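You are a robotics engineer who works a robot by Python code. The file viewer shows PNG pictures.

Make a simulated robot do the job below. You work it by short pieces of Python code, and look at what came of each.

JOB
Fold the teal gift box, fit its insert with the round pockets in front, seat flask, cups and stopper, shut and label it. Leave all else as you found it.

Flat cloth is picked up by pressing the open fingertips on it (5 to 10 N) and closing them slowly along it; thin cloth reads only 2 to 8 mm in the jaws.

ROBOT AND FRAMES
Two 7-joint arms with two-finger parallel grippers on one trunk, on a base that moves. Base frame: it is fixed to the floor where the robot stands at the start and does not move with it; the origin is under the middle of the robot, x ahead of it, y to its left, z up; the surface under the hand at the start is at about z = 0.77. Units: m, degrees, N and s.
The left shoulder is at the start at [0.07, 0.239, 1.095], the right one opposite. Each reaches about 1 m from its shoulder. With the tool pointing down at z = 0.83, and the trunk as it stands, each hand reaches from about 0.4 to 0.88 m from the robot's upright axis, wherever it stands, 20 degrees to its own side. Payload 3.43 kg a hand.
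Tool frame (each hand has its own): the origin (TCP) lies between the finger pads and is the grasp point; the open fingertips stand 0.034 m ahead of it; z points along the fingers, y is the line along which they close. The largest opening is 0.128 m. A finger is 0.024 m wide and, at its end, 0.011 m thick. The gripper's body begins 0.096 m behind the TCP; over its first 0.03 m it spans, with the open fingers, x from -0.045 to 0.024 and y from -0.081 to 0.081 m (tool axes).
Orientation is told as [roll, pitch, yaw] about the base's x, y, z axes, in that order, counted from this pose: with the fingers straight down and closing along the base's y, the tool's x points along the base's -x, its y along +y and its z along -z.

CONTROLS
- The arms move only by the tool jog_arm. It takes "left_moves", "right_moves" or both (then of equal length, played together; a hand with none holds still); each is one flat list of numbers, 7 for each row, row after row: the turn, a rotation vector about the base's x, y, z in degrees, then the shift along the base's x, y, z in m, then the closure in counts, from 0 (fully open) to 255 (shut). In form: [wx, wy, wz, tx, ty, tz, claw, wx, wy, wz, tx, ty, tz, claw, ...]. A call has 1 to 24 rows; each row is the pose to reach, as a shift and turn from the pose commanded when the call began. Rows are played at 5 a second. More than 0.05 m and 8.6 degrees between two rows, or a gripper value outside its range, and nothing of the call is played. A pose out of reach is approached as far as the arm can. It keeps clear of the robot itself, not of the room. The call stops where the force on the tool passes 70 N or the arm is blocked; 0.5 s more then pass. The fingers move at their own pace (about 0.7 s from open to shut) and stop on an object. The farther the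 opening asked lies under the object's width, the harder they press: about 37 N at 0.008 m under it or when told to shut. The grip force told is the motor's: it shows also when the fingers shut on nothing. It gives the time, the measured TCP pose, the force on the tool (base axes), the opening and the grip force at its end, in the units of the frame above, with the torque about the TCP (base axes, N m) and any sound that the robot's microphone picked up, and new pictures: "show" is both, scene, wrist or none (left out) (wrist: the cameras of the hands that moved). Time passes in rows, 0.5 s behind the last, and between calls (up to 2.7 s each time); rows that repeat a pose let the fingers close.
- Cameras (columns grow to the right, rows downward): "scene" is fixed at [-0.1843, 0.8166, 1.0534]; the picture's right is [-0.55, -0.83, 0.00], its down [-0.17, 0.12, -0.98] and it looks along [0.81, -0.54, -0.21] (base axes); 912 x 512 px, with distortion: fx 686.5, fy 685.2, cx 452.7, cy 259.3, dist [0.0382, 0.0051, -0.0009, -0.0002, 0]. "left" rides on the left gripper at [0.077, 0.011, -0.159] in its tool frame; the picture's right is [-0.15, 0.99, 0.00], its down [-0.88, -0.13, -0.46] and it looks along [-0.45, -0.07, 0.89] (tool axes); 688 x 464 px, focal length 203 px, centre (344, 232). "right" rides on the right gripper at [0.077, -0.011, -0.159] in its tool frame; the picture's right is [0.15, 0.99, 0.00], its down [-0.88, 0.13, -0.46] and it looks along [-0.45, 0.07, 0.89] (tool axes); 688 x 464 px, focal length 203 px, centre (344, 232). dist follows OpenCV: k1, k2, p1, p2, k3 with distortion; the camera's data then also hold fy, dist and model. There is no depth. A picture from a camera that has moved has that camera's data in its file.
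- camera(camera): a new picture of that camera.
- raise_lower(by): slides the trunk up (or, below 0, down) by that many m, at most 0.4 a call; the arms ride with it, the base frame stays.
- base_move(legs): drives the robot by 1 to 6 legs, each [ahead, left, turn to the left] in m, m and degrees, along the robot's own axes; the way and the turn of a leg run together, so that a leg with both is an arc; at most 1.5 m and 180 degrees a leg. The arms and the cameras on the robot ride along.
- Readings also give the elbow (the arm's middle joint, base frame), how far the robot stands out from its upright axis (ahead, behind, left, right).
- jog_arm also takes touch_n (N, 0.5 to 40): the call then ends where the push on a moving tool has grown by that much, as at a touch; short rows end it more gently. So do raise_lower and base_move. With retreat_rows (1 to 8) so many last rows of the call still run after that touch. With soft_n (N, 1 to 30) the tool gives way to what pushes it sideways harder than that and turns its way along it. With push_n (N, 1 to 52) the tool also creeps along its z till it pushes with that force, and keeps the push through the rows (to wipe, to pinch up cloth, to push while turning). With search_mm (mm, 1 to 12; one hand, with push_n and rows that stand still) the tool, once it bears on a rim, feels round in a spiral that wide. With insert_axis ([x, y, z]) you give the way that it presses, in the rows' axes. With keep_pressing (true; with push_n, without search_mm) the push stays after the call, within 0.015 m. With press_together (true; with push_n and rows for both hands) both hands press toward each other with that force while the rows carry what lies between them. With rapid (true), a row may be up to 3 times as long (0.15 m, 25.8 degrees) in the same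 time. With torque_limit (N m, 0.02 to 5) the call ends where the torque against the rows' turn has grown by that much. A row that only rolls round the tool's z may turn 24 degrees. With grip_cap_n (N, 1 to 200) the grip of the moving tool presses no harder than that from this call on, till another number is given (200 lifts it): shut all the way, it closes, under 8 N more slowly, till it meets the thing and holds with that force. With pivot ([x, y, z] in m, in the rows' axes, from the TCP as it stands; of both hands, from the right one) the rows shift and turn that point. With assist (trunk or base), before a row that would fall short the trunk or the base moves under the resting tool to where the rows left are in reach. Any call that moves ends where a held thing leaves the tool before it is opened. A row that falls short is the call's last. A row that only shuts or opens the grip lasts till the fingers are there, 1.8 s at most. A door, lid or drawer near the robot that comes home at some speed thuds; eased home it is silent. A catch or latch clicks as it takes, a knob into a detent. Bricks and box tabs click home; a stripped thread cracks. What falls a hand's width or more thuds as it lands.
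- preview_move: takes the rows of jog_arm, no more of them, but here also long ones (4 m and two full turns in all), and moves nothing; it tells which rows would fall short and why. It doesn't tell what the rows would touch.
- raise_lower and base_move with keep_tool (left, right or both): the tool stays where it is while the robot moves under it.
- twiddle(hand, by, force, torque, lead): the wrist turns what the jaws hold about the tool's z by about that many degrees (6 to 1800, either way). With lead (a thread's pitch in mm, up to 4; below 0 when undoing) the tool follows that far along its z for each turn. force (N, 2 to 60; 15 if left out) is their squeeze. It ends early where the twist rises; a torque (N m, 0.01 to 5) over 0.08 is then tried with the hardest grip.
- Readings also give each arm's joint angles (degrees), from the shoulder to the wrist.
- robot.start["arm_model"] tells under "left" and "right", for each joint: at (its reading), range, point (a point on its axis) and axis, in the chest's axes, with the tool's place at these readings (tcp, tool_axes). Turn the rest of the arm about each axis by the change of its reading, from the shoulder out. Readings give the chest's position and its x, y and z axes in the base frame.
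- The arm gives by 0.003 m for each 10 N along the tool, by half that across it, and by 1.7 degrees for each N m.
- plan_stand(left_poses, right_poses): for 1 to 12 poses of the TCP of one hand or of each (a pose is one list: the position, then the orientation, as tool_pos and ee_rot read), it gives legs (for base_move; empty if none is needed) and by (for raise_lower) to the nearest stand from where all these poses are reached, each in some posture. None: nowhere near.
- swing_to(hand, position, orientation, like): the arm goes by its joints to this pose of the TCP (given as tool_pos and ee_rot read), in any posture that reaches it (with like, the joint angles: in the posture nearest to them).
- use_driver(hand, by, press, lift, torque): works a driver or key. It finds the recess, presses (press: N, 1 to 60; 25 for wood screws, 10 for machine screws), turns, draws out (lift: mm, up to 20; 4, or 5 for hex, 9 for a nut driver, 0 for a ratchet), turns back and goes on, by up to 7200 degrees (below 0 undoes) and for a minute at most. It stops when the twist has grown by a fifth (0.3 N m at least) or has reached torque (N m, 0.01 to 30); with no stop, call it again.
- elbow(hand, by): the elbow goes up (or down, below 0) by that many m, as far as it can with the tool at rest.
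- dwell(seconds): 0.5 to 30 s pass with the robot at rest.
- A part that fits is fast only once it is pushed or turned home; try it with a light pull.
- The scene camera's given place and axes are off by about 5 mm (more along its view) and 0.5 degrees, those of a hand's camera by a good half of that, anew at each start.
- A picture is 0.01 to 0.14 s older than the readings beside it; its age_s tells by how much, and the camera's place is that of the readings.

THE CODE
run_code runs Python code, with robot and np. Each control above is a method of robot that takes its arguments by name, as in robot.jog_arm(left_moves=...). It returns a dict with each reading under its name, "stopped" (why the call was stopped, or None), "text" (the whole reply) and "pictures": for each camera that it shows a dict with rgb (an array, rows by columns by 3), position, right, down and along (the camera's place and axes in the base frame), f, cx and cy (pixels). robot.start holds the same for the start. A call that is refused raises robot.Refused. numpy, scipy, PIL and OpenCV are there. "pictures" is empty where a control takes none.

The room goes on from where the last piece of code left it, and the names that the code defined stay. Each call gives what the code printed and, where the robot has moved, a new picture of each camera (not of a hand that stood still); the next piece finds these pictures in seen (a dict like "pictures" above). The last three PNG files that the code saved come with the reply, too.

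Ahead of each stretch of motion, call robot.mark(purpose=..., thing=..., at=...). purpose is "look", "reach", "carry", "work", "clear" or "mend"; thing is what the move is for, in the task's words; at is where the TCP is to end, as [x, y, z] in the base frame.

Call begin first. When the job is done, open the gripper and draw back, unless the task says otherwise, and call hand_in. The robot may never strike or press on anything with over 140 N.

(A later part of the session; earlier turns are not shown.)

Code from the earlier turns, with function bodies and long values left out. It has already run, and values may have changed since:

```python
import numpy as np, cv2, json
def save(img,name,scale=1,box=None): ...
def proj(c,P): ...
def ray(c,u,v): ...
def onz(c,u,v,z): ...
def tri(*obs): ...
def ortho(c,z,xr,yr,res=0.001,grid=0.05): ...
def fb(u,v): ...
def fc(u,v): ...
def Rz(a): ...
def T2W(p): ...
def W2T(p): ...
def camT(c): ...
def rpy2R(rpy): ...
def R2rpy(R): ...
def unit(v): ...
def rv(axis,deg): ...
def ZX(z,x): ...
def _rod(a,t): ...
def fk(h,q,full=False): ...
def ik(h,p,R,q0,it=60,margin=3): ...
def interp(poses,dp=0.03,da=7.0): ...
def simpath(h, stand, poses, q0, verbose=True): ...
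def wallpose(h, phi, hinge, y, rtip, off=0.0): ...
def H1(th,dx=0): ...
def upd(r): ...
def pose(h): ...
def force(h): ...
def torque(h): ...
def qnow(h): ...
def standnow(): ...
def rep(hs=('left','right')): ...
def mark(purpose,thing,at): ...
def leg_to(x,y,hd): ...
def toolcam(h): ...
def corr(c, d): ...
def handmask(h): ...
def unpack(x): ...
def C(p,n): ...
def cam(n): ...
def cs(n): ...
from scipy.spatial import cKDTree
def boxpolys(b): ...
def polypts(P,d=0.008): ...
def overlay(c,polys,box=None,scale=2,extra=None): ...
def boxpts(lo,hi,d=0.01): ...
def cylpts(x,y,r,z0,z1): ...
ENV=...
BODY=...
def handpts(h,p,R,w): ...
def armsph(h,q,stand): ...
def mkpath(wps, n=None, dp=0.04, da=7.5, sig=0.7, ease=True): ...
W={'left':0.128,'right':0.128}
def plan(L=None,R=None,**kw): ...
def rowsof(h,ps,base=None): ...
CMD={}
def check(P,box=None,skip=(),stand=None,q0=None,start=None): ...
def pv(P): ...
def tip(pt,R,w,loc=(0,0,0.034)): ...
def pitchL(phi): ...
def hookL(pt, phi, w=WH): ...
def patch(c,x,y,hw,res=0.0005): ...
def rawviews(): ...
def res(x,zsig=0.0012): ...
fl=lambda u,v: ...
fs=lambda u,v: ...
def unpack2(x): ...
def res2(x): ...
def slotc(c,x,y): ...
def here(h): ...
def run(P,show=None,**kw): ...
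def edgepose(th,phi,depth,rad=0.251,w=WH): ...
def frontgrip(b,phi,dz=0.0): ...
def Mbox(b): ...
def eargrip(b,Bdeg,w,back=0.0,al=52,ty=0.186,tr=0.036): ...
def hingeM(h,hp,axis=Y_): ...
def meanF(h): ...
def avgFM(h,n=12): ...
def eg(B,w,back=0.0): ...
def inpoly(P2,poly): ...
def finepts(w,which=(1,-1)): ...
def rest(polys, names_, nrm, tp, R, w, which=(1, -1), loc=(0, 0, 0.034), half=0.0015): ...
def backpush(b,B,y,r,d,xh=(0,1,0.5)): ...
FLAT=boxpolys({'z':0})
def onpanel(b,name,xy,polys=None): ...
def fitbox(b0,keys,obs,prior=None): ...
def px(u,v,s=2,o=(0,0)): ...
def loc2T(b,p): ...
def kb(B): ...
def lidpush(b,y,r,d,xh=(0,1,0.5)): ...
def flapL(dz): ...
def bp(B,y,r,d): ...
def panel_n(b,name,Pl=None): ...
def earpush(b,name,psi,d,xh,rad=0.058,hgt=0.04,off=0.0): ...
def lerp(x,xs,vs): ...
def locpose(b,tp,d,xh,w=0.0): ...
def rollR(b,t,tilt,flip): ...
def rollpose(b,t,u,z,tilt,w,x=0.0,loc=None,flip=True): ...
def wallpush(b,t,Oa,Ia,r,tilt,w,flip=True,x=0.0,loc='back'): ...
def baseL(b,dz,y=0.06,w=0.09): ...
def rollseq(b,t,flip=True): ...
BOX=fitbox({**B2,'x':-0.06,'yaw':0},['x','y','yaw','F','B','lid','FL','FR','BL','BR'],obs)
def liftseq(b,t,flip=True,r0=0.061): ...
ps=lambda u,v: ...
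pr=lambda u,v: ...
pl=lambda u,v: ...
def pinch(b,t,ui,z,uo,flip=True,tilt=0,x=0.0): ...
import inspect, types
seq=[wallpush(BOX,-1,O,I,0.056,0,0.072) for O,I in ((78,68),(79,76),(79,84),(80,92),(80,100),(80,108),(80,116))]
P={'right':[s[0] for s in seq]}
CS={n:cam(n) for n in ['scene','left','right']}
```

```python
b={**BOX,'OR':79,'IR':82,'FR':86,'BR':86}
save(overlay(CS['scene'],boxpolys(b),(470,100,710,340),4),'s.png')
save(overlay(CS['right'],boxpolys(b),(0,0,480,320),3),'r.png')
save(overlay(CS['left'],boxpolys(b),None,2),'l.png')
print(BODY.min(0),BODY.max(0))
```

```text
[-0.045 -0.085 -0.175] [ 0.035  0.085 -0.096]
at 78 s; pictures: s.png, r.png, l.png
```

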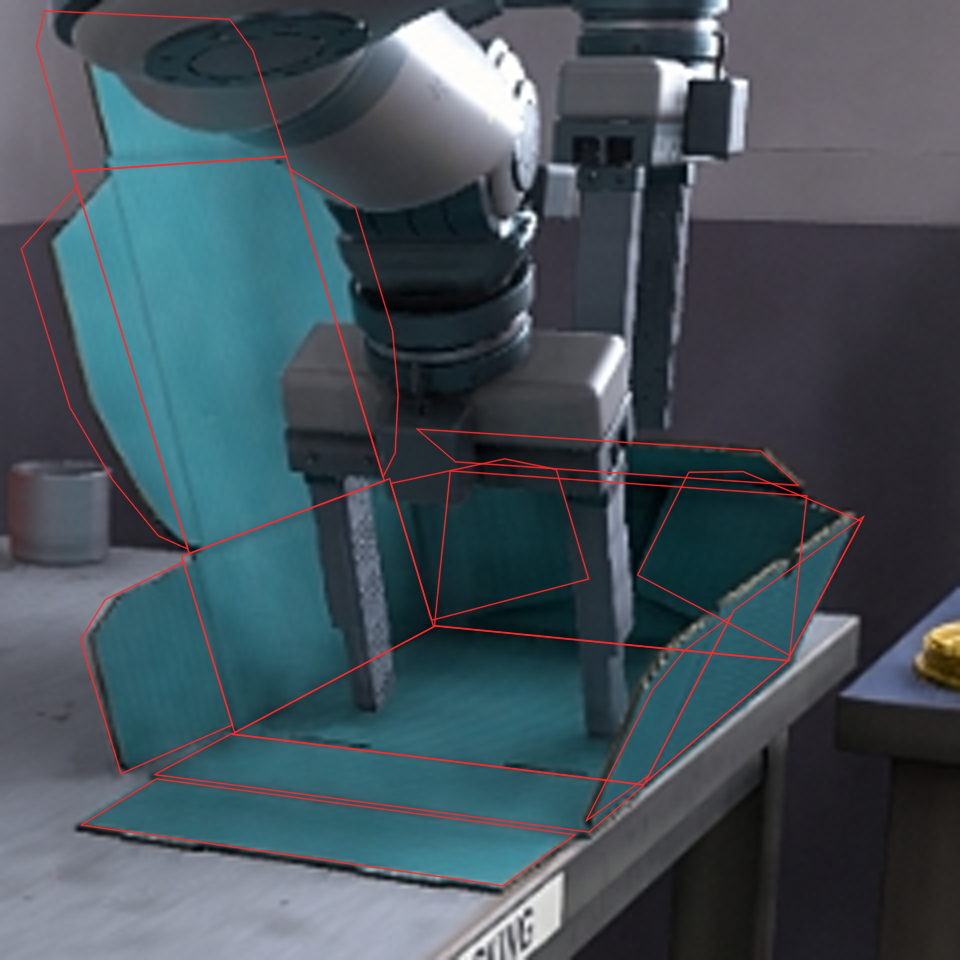

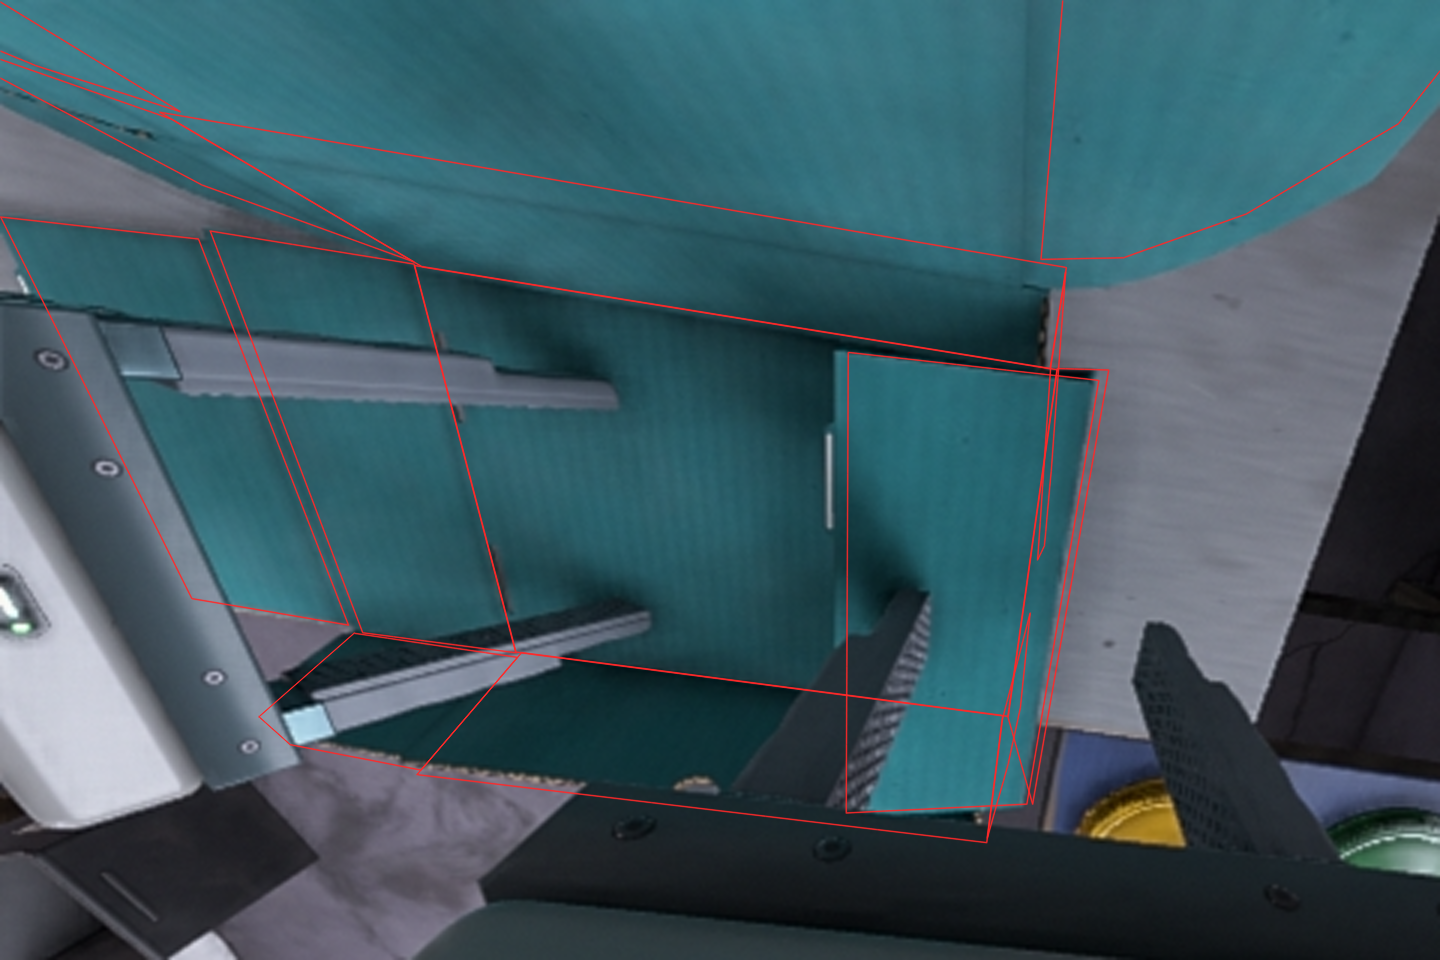

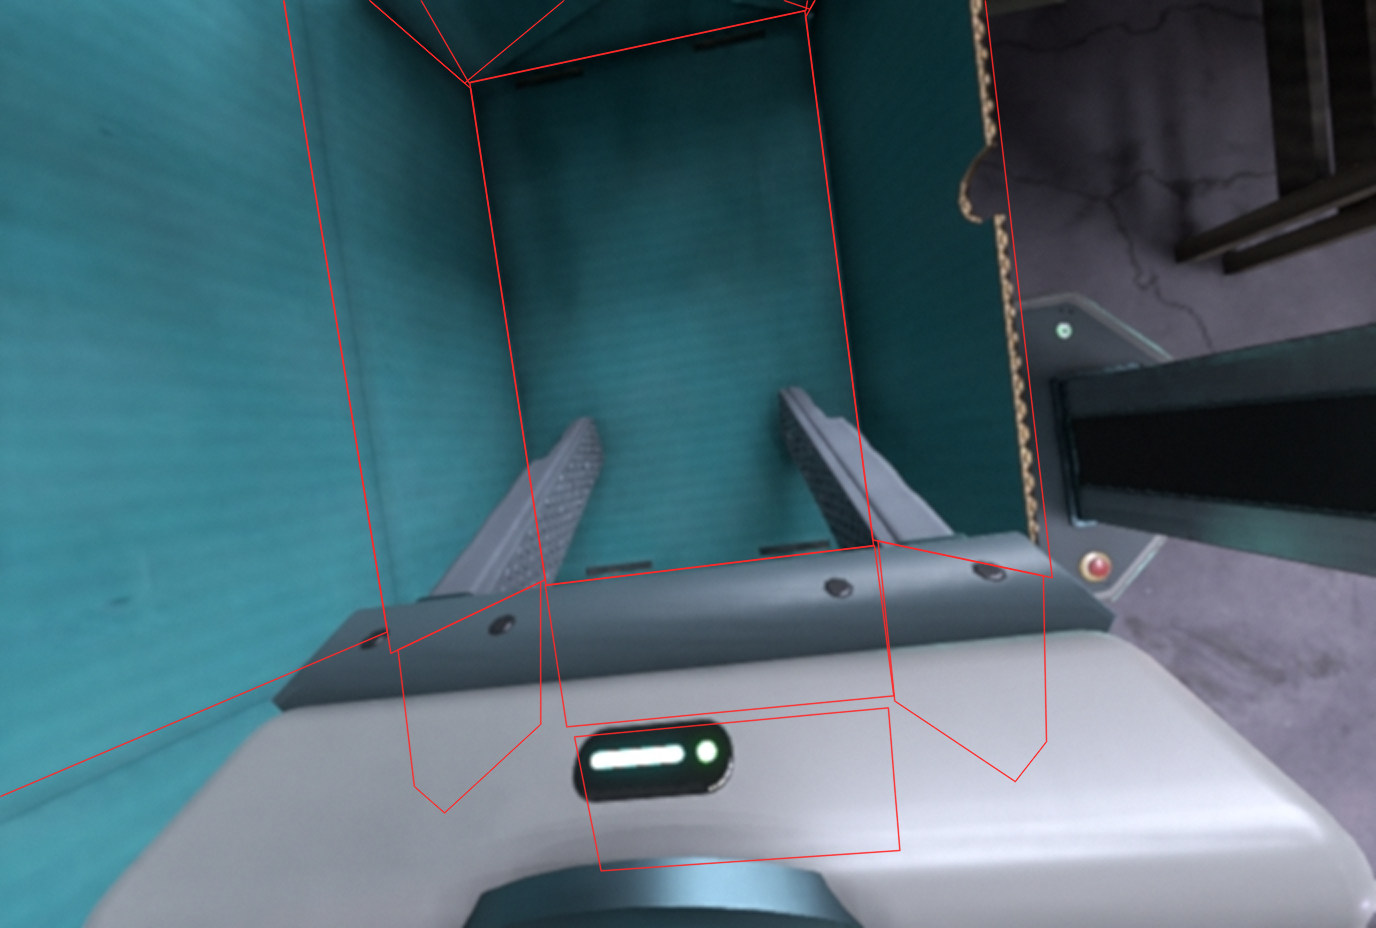

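```python
BOX.update(F=71,B=75,OR=81,IR=80,FR=86,BR=86)
XH=(0,-1,0.5)
def dBL(psi): return lerp(psi,[-11,60,120,168],[(0.38,0.72,0.58),(0.05,0.62,0.78),(-0.15,0.48,0.86),(-0.2,0.35,0.91)])
def dFL(psi): return lerp(psi,[0,70,168],[(-0.15,0.55,0.81),(-0.02,0.45,0.89),(0.05,0.35,0.93)])
def up(ps,dz,d=(0,0,0)): return (ps[0]+np.array([0,0,dz])+np.array(d),ps[1],ps[2])
eb=lambda psi,**k: earpush(BOX,'BL',psi,dBL(psi),XH,**k)[0]
ef=lambda psi,**k: earpush(BOX,'FL',psi,dFL(psi),XH,**k)[0]
for psi in (-11,30,60,90,120,150,168):
    for f in (eb,ef):
        p,R,w=f(psi); print(psi,(p+R[:,2]*0.034-Mbox(BOX)[1]).round(3),end='   ')
    print()
L0=baseL(BOX,0.012)
a0=eb(-11,off=0.012)
via1=locpose(BOX,(0.0,0.13,0.045),(0.1,0.55,0.83),XH,0.03)
via2=locpose(BOX,(0.05,0.235,0.05),(0.3,0.7,0.62),XH,0.0)
via3=up(a0,0.005,(0.002,0.05,0))
wps=[L0,via1,via2,via3,a0]
PA={'left':mkpath(wps,sig=0.5)}
qa=check(PA,box=BOX)
arc=[-11,5,25,45,65,85,105,125,145,158,166]
PB={'left':[eb(a) for a in arc]}
qb=check(PB,box=[{**BOX,'BL':a} for a in arc],skip=('BL',),q0=qa)
```

```text
-11 [0.121 0.185 0.033]   -11 [-0.128  0.184  0.029]   
30 [0.083 0.189 0.044]   30 [-0.087  0.19   0.043]   
60 [0.057 0.174 0.051]   60 [-0.06   0.175  0.052]   
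90 [0.041 0.143 0.055]   90 [-0.045  0.143  0.058]   
120 [0.042 0.114 0.054]   120 [-0.045  0.115  0.058]   
150 [0.058 0.088 0.05 ]   150 [-0.061  0.088  0.052]   
168 [0.074 0.077 0.046]   168 [-0.077  0.077  0.047]   
rows 10 ik {'left': array([0., 0.])} q {'left': array([ 70.,  13., -84.,  38., -49.,  85., -77.])}
  near: l-body-disp 0.001@9, l-arm-card 0.003@7, l-fing-b_BL 0.008@7, l-body-cupL 0.016@7, l-fing-table 0.019@9, l-fing-b_base 0.019@0, l-body-b_DL 0.021@2, l-fing-b_OL 0.031@1, l-fing-b_IL 0.034@5
rows 11 ik {'left': array([0., 0.])} q {'left': array([  88.,   14., -106.,   98., -106.,   52.,    1.])}
  near: r-fing-b_IR 0.001@0, l-body-disp 0.005@0, l-body-b_DL 0.007@10, l-body-b_lid 0.011@10, l-fing-b_B 0.016@10, l-fing-table 0.022@0, l-fing-b_lid 0.028@10, l-fing-b_OL 0.032@1, l-body-b_tuck 0.032@10, l-fing-b_DL 0.032@10
at 78 s; pictures: none, as the robot has not moved
```

```python
def clear(h,ps,box,skip=(),q0=None,stand=None,parts=('fing','body','arm')):
    stand=stand or standnow(); Cc=np.array([stand[0],stand[1],stand[3]]); Rc=Rz(np.radians(stand[2])); p,R,w=ps
    q,ep,ea=ik(h,Rc.T@(p-Cc),Rc.T@R,qnow(h) if q0 is None else q0,it=60)
    hp=handpts(h,p,R,w); pp={'fing':(hp['fing'],0),'body':(hp['body'],0),'arm':armsph(h,q,stand)}
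    tr={k:ETREE[k] for k in ENV if k not in skip}
    if box: tr.update({'b_'+k:cKDTree(polypts(v)) for k,v in boxpolys(box).items() if k not in skip})
    o=sorted([(round(float((t.query(pp[n][0])[0]-pp[n][1]).min()),3),n+'-'+k) for n in parts for k,t in tr.items()])
    return o[:3],round(ep,3),q.round(0)
ETREE={k:cKDTree(v) for k,v in ENV.items()}
for d in [(0.2,0.55,0.81),(0.1,0.6,0.8),(0.2,0.65,0.73),(0.05,0.65,0.76),(0.25,0.5,0.83),(0.0,0.7,0.71),(0.15,0.7,0.7)]:
    ps_=earpush(BOX,'BL',-11,d,XH,off=0.010,rad=0.064)[0]
    print(d,clear('left',ps_,BOX,skip=('BL','OL','IL')))
for d in [(-0.3,0.35,0.89),(-0.35,0.3,0.89),(-0.4,0.4,0.82)]:
    ps_,bb=earpush(BOX,'BL',166,d,XH)
    print(d,clear('left',ps_,bb,skip=('BL','OL','IL')))
```

```text
(0.2, 0.55, 0.81) ([(0.032, 'body-disp'), (0.034, 'body-b_DL'), (0.049, 'fing-b_DL')], np.float64(0.0), array([ 76.,  21., -90.,  64., -64.,  69., -60.]))
(0.1, 0.6, 0.8) ([(0.039, 'body-b_DL'), (0.041, 'body-disp'), (0.052, 'fing-b_DL')], np.float64(0.0), array([ 75.,  25., -89.,  71., -67.,  61., -57.]))
(0.2, 0.65, 0.73) ([(0.028, 'body-disp'), (0.053, 'body-b_DL'), (0.056, 'fing-b_B')], np.float64(0.0), array([ 72.,  23., -86.,  63., -60.,  68., -65.]))
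(0.05, 0.65, 0.76) ([(0.043, 'body-disp'), (0.048, 'body-b_DL'), (0.055, 'fing-b_DL')], np.float64(0.0), array([ 73.,  27., -88.,  74., -67.,  56., -58.]))
(0.25, 0.5, 0.83) ([(0.029, 'body-disp'), (0.03, 'body-b_DL'), (0.047, 'fing-b_DL')], np.float64(0.0), array([ 77.,  18., -91.,  60., -64.,  73., -60.]))
(0.0, 0.7, 0.71) ([(0.046, 'body-disp'), (0.057, 'fing-b_B'), (0.059, 'fing-b_DL')], np.float64(0.0), array([ 70.,  29., -86.,  77., -67.,  52., -60.]))
(0.15, 0.7, 0.7) ([(0.031, 'body-disp'), (0.056, 'fing-b_B'), (0.057, 'body-cupL')], np.float64(0.0), array([ 70.,  25., -84.,  66., -60.,  64., -65.]))
(-0.3, 0.35, 0.89) ([(0.016, 'fing-b_B'), (0.022, 'body-b_DL'), (0.026, 'body-b_lid')], np.float64(0.0), array([  85.,   15., -103.,  102., -118.,   56.,   10.]))
(-0.35, 0.3, 0.89) ([(0.017, 'fing-b_B'), (0.031, 'fing-b_lid'), (0.032, 'body-b_DL')], np.float64(0.0), array([  85.,   14., -104.,  104., -122.,   60.,   15.]))
(-0.4, 0.4, 0.82) ([(0.015, 'fing-b_B'), (0.031, 'fing-b_lid'), (0.034, 'body-b_DL')], np.float64(0.0), array([  81.,   18., -103.,  107., -131.,   56.,   18.]))
at 78 s; pictures: none, as the robot has not moved
```

```python
def dBL(psi): return lerp(psi,[-11,60,120,168],[(0.15,0.6,0.78),(0.0,0.58,0.81),(-0.18,0.46,0.87),(-0.33,0.33,0.88)])
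eb=lambda psi,**k: earpush(BOX,'BL',psi,dBL(psi),XH,**{'rad':0.06,**k})[0]
a0=eb(-11,off=0.010)
via1=locpose(BOX,(0.005,0.13,0.04),(0.05,0.5,0.86),XH,0.04)
via2=locpose(BOX,(0.06,0.245,0.045),(0.1,0.58,0.8),XH,0.0)
via3=up(a0,0.003,(0.002,0.05,0))
PA={'left':mkpath([L0,via1,via2,via3,a0],sig=0.5)}
qa=check(PA,box=BOX)
PB={'left':[eb(a) for a in arc]}
qb=check(PB,box=[{**BOX,'BL':a} for a in arc],skip=('BL',),q0=qa)
mark('work','gift box (hold down)',pose('right')[0])
r=run({'right':[here('right')]*3},push_n=10,keep_pressing=True); rep()
```

```text
rows 10 ik {'left': array([0., 0.])} q {'left': array([ 75.,  23., -90.,  67., -64.,  64., -60.])}
  near: l-fing-b_BL 0.009@7, l-fing-b_base 0.019@0, l-fing-table 0.021@0, l-body-b_DL 0.026@2, l-fing-b_OL 0.028@1, l-fing-b_IL 0.032@6
rows 11 ik {'left': array([0., 0.])} q {'left': array([  86.,   14., -105.,  103., -120.,   56.,   13.])}
  near: r-fing-b_IR 0.001@0, l-fing-b_B 0.016@10, l-fing-table 0.025@0, l-body-b_DL 0.026@5, l-body-b_lid 0.031@10, l-fing-b_lid 0.031@10, l-fing-b_OL 0.031@1
  > left_mean force: [-1.29, 2.03, 19.44]
  > right_mean force: [-0.45, 1.04, 6.56]
t 78.7 stopped: None []
  l p [-0.0613  0.0149  0.8187] z [-0.    -0.429 -0.903] x [-0.004 -0.903  0.429] F [-0.7  3.  21.5] M [-0.02  0.34 -0.01] w 0.0904 g 0.4 q [  80.   16. -102.  101. -100.   52.   -5.]
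  r p [-0.0591 -0.2004  0.9167] z [ 0.01   0.012 -1.   ] x [ 1.    -0.001  0.01 ] F [1.5 1.3 8.3] M [0.41 0.03 0.01] w 0.0724 g 0.7 q [ 79.  58. -81. 117. -96.  91.  59.]
at 79 s; pictures: scene
```

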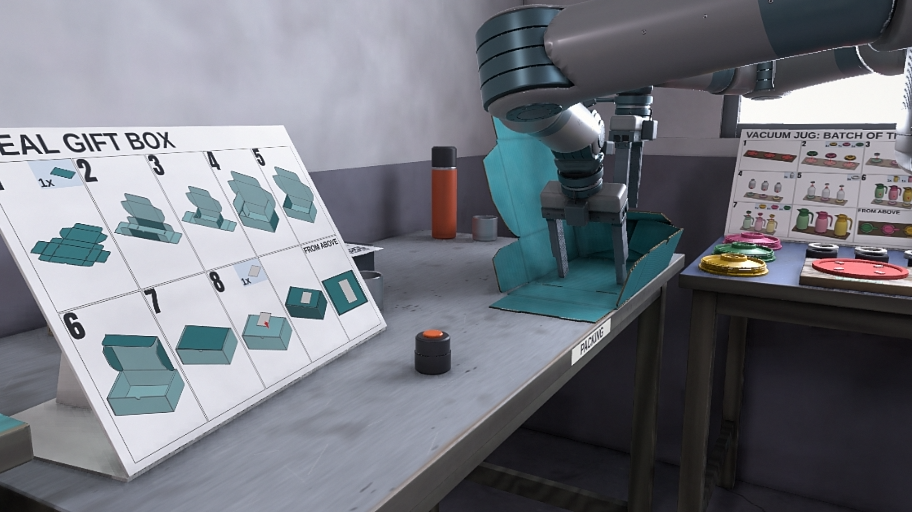

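```python
def deep(h,d):
    p,R=pose(h); CMD[h]=(p+R[:,2]*d,R,W[h])
deep('left',0.009)
p,R=pose('left')
first=[(p-R[:,2]*0.004,R,0.09)]
mark('reach','back left ear',a0[0])
r=run({'left':first+PA['left']}); CMD.pop('left'); rep(); print(pose('left')[0]-a0[0])
CS={n:cam(n) for n in ['scene','left','right']}
save(overlay(CS['scene'],boxpolys(BOX),(430,100,710,340),4),'s.png')
save(overlay(CS['left'],boxpolys(BOX),None,2),'l.png')
```

```text
off left [-0.0014  0.0044 -0.0017]
t 81.4 stopped: None []
  l p [0.0782 0.1501 0.8346] z [-0.144 -0.598 -0.788] x [ 0.03  -0.799  0.6  ] F [ 0.9 -0.2 -0.2] M [ 0.   -0.01 -0.02] w 0.0 g 26.2 q [ 75.  25. -89.  71. -66.  63. -57.]
  r p [-0.0595 -0.198   0.9136] z [ 0.005  0.019 -1.   ] x [1.    0.005 0.005] F [-2.7  2.1  9.3] M [0.49 0.06 0.09] w 0.0729 g 1.1 q [ 78.  58. -81. 117. -96.  91.  59.]
[-0.0014  0.0044 -0.0017]
at 81 s; pictures: scene, left, s.png, l.png
```

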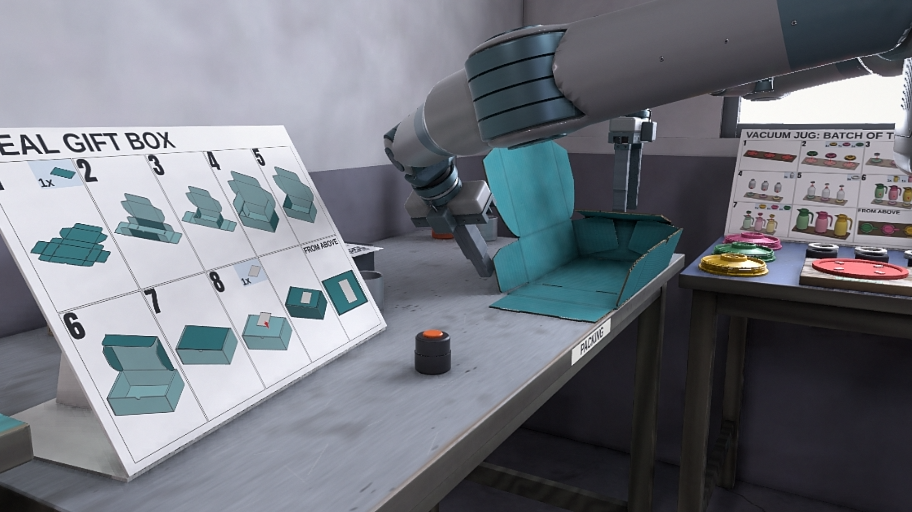

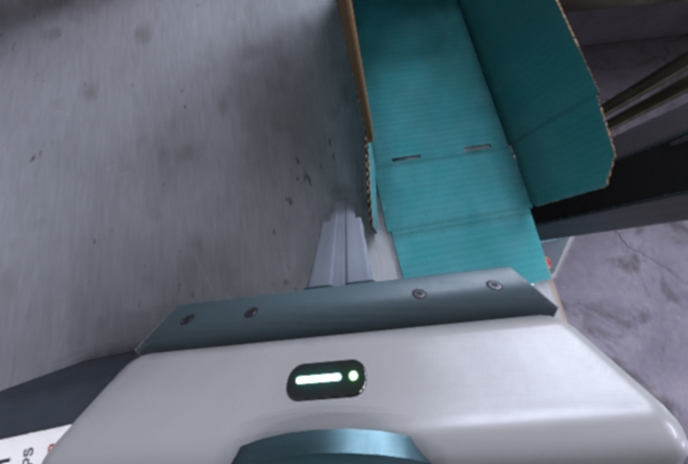

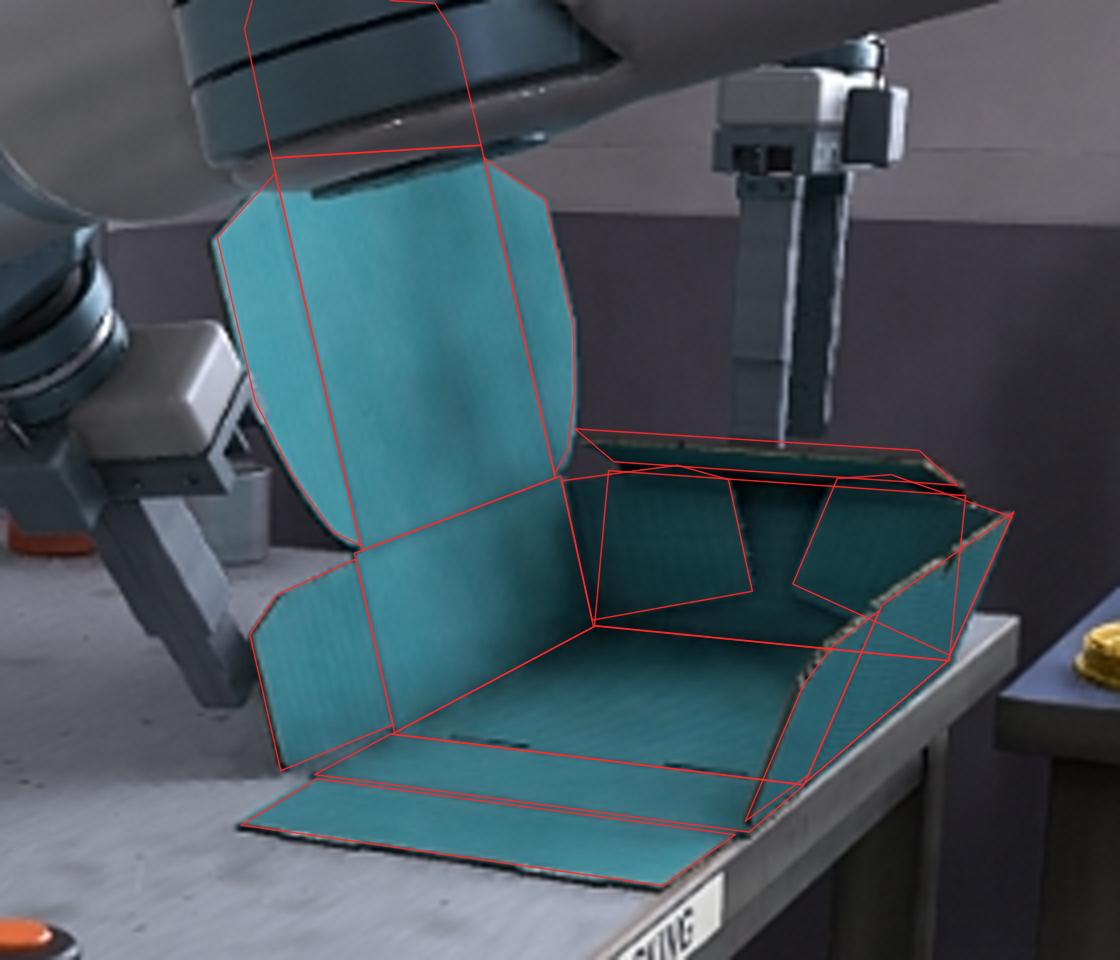

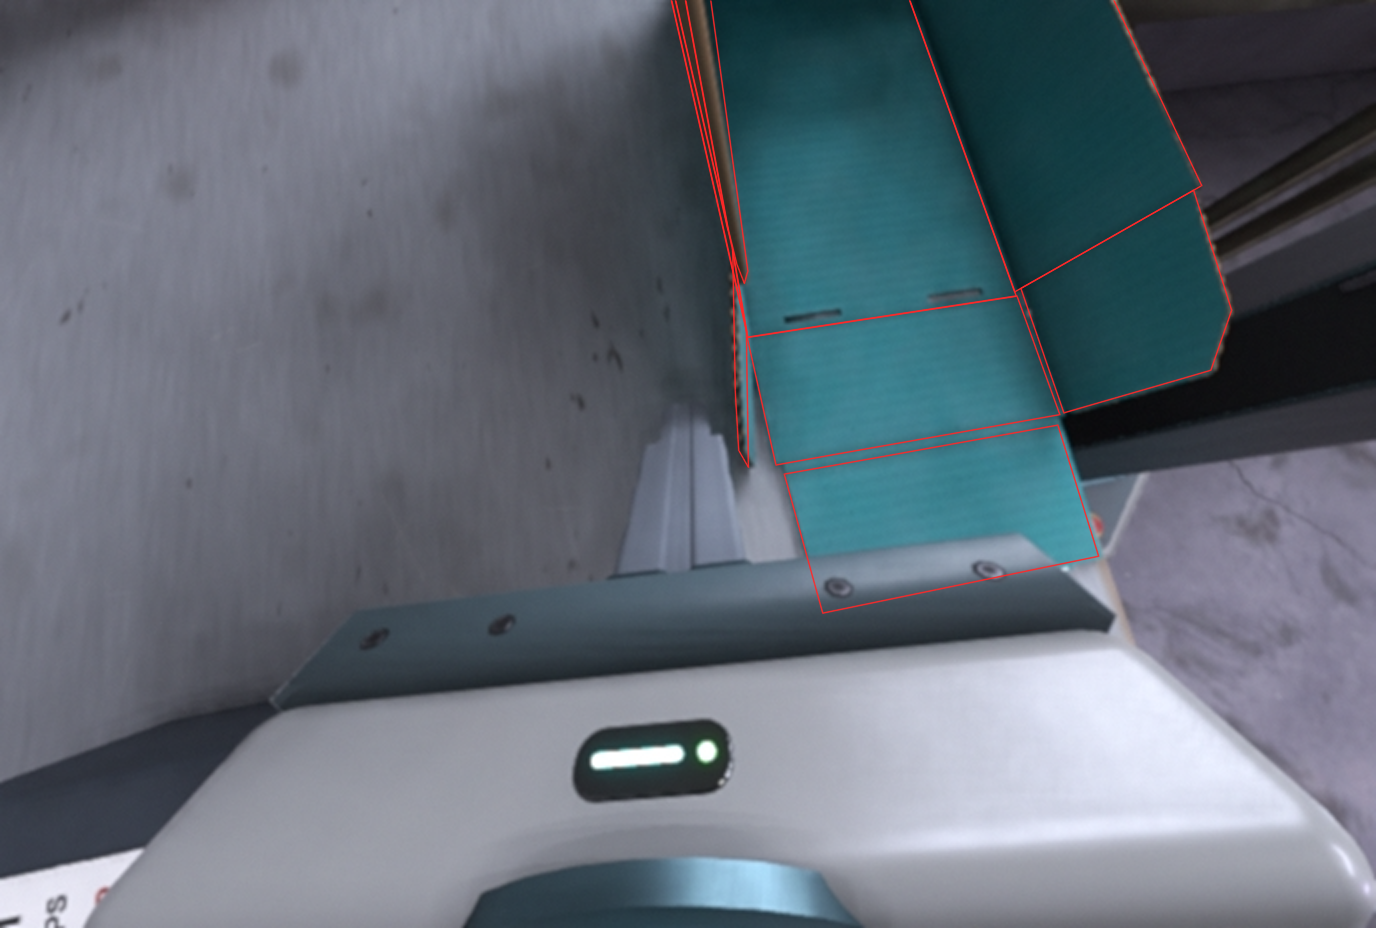

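```python
arc=[-6,10,28,46,64,82,100,118,135,150,161,167]
PB={'left':[eb(a) for a in arc]}
mark('work','back left ear',PB['left'][-1][0])
r=run(PB); rep()
CS={n:cam(n) for n in ['scene','left','right']}
b={**BOX,'BL':167}
save(overlay(CS['scene'],boxpolys(b),(430,100,710,340),4),'s.png')
save(overlay(CS['left'],boxpolys(b),None,2),'l.png')
```

```text
t 84.4 stopped: None []
  l p [0.0033 0.0267 0.8586] z [ 0.324 -0.337 -0.884] x [ 0.027 -0.931  0.365] F [-2.   1.4  1.9] M [-0.04  0.02 -0.01] w 0.0 g 26.7 q [  84.   15. -102.  104. -121.   59.   13.]
  r p [-0.0583 -0.2004  0.9049] z [ 0.009  0.014 -1.   ] x [ 1.    -0.001  0.009] F [1.3 0.  8.2] M [ 0.34  0.01 -0.08] w 0.0724 g 0.2 q [ 78.  58. -82. 116. -97.  90.  59.]
at 84 s; pictures: scene, right, left, s.png, l.png
```

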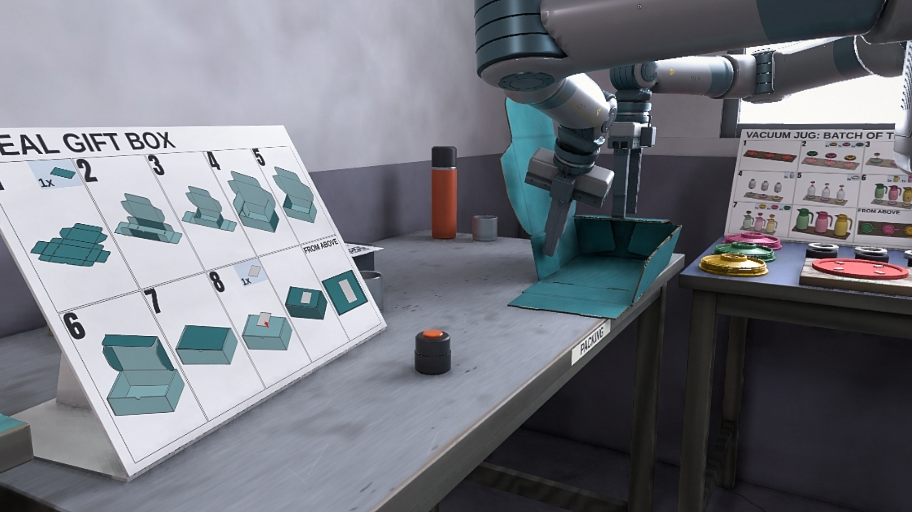

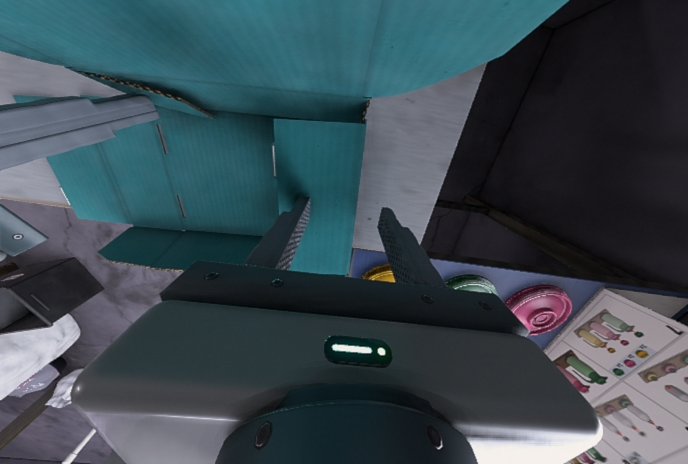

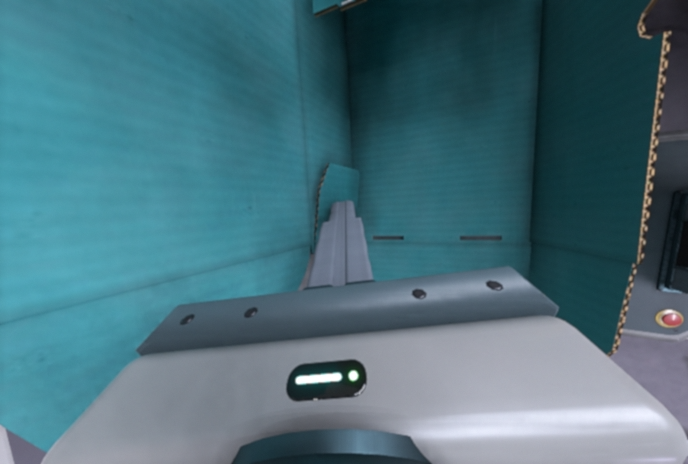

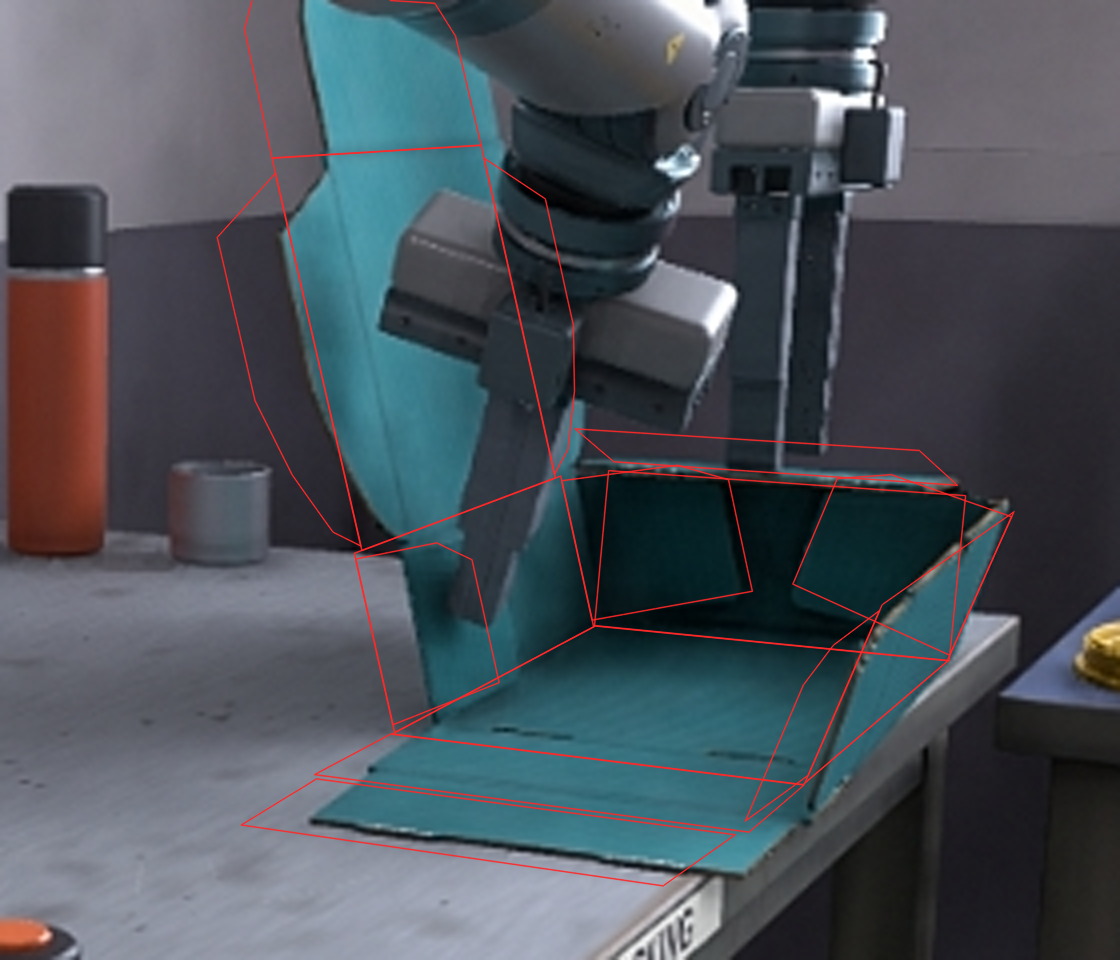

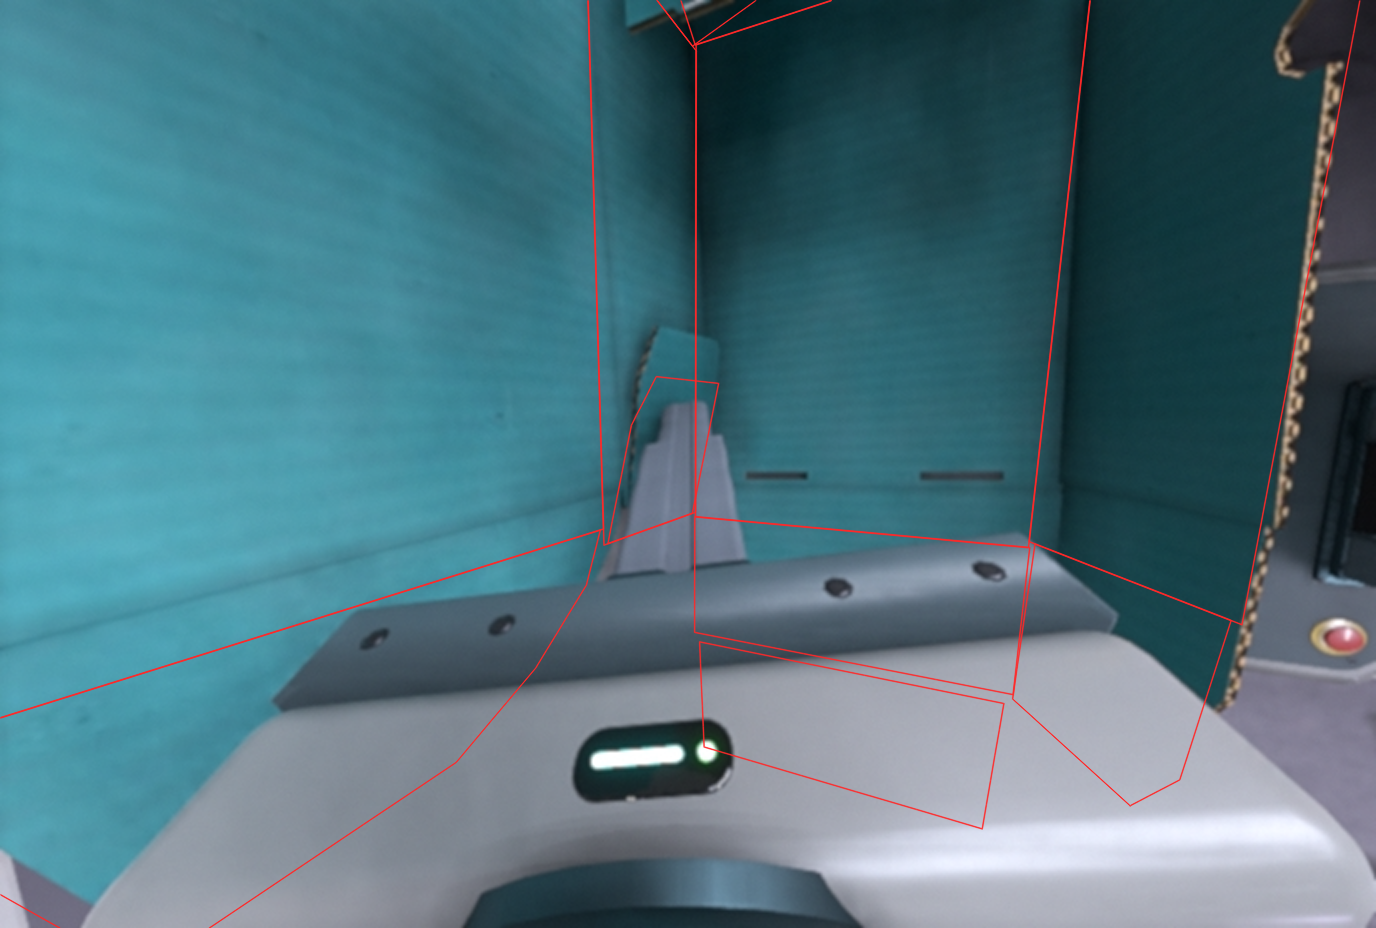

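```python
save(CS['right']['rgb'],'r.png',4,(20,30,380,290))
save(CS['scene']['rgb'],'s.png',6,(490,190,700,330))
save(CS['left']['rgb'],'l.png',3,(280,0,688,380))
```

```text
at 84 s; pictures: r.png, s.png, l.png
```

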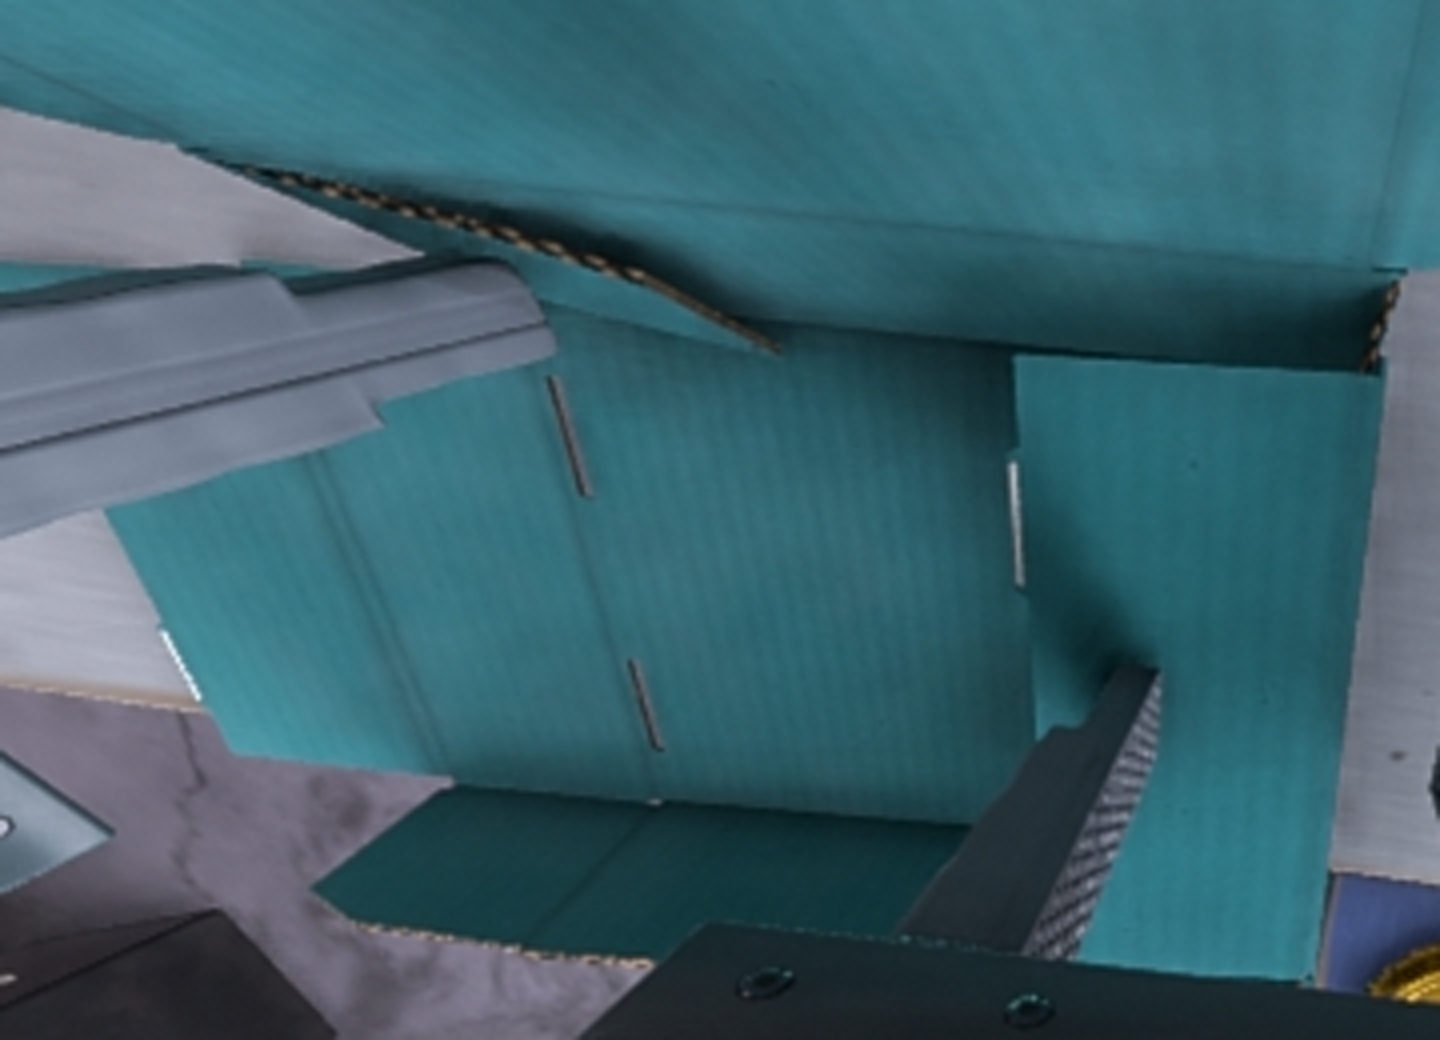

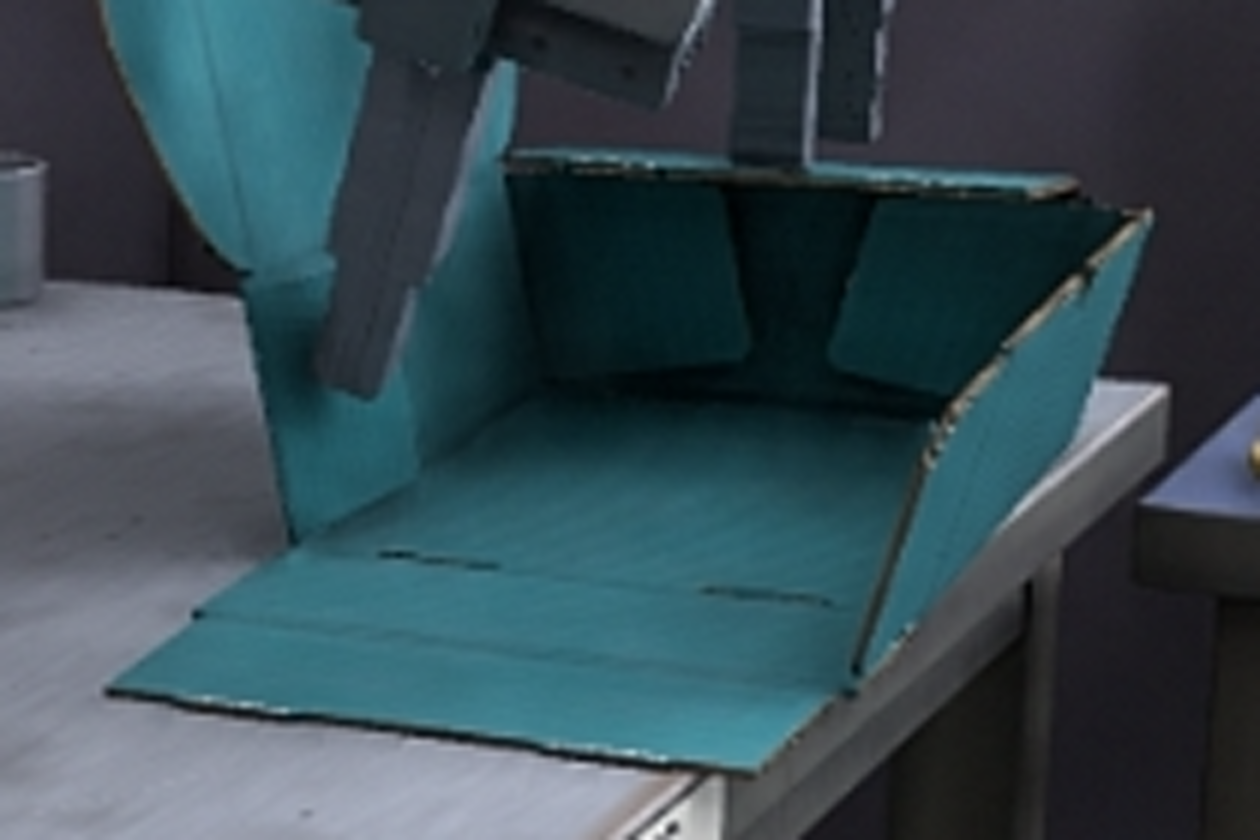

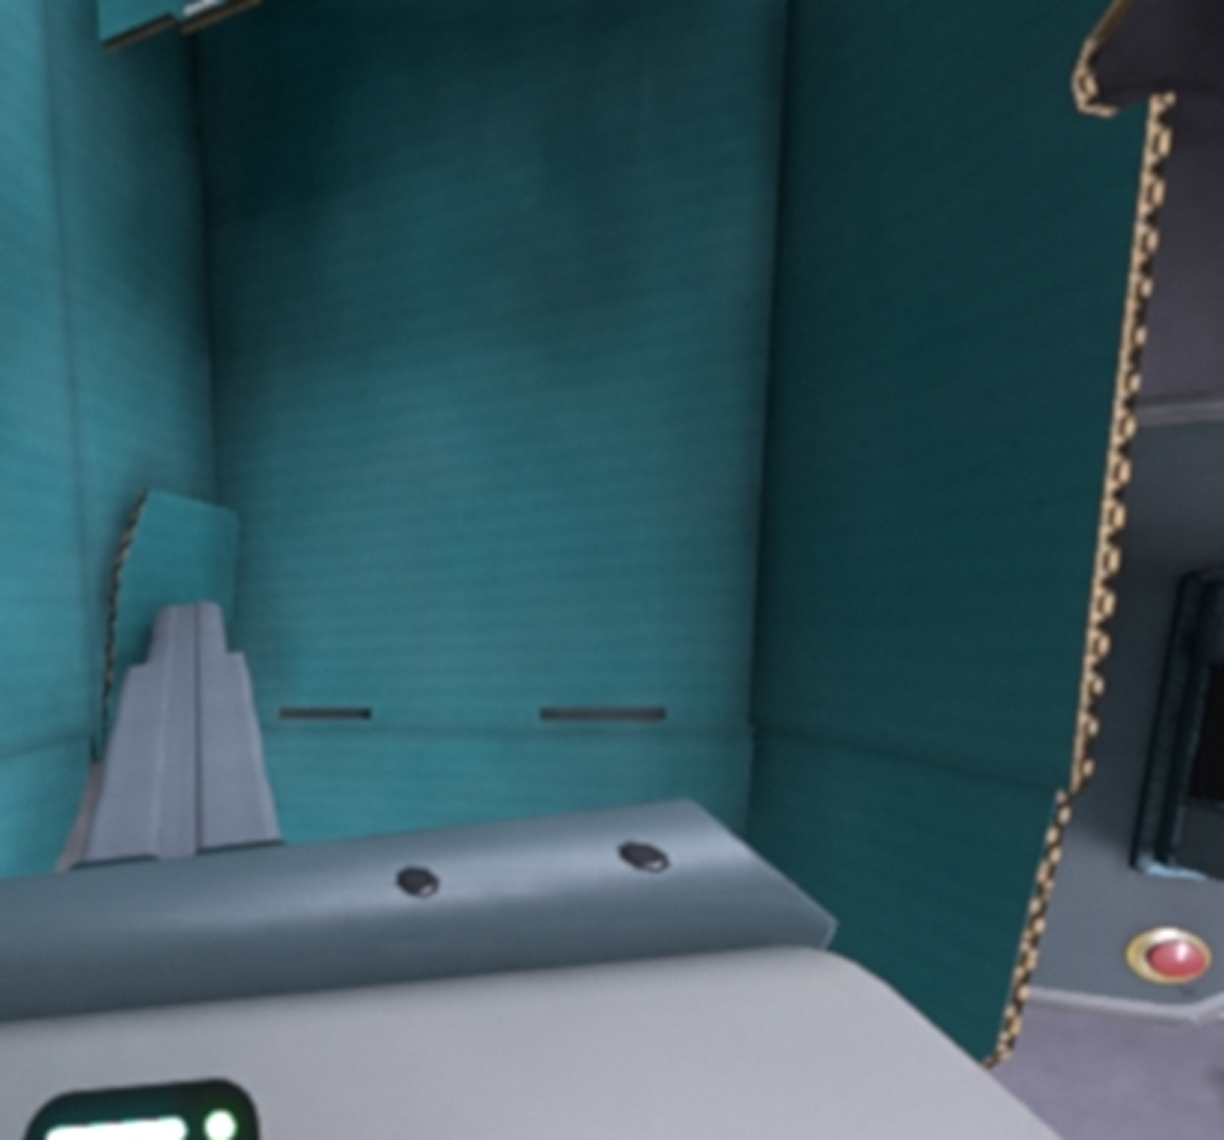

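```python
R_=lambda u,v: px(u,v,4,(20,30)); S_=lambda u,v: px(u,v,6,(490,190)); L_=lambda u,v: px(u,v,3,(280,0))
cr,cs_,cl=CS['right'],CS['scene'],CS['left']
obs=[(cr,'base',(0.046,0.1275),R_(571,436)),(cr,'base',(-0.046,0.1275),R_(645,705)),(cr,'IL',(-0.0805,0.2955),R_(235,752)),
 (cr,'FL',(-0.147,0.213),R_(313,888)),(cr,'FL',(-0.159,0.19),R_(355,925)),(cr,'B',(0.1655,-0.131),R_(1403,270)),(cr,'IR',(0.0805,-0.2955),R_(1014,356)),(cr,'OR',(0.0875,-0.213),R_(1382,374)),(cr,'OR',(-0.0875,-0.213),R_(1313,985)),
 (cr,'BL',(0.147,0.213),R_(780,350)),
 (cs_,'IL',(0.0805,0.2955),S_(106,692)),(cs_,'IL',(-0.0805,0.2955),S_(757,772)),(cs_,'F',(-0.1655,-0.131),S_(1148,213)),(cs_,'B',(0.1655,0.131),S_(243,275)),(cs_,'IR',(0.0805,-0.2955),S_(506,163)),(cs_,'FL',(-0.0905,0.213),S_(858,672)),
 (cs_,'BR',(0.0905,-0.213),S_(750,360)),(cs_,'FR',(-0.0905,-0.213),S_(828,368)),
 (cl,'base',(-0.046,0.1275),L_(603,714)),(cl,'F',(-0.1655,0.131),L_(1080,790)),(cl,'IR',(0.0805,-0.2955),L_(103,47)),(cl,'BL',(0.147,0.213),L_(147,491)),(cl,'BL',(0.0905,0.213),L_(238,512))]
B2=fitbox({**BOX,'BL':165,'yaw':3,'IR':95},['x','y','yaw','F','B','OR','IR','BL','FL','FR','BR'],obs)
save(overlay(cs_,boxpolys(B2),(430,100,710,340),4),'s.png')
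save(overlay(cr,boxpolys(B2),(0,0,480,320),3),'r.png')
```

```text
{'x': -0.0643, 'y': -0.0846, 'yaw': 2.9306, 'F': 77.0293, 'B': 76.8397, 'OR': 95.635, 'IR': 77.6689, 'BL': 171.809, 'FL': -0.2797, 'FR': 112.3988, 'BR': 107.4003} res [ 1.3  1.4  0.7  0.9  1.3  3.7  0.5  3.1  1.7 33.   0.8  0.8  1.4  0.9  1.3  0.4  0.3  0.7  0.5  0.6  2.   1.4  0.9]
at 84 s; pictures: s.png, r.png
```

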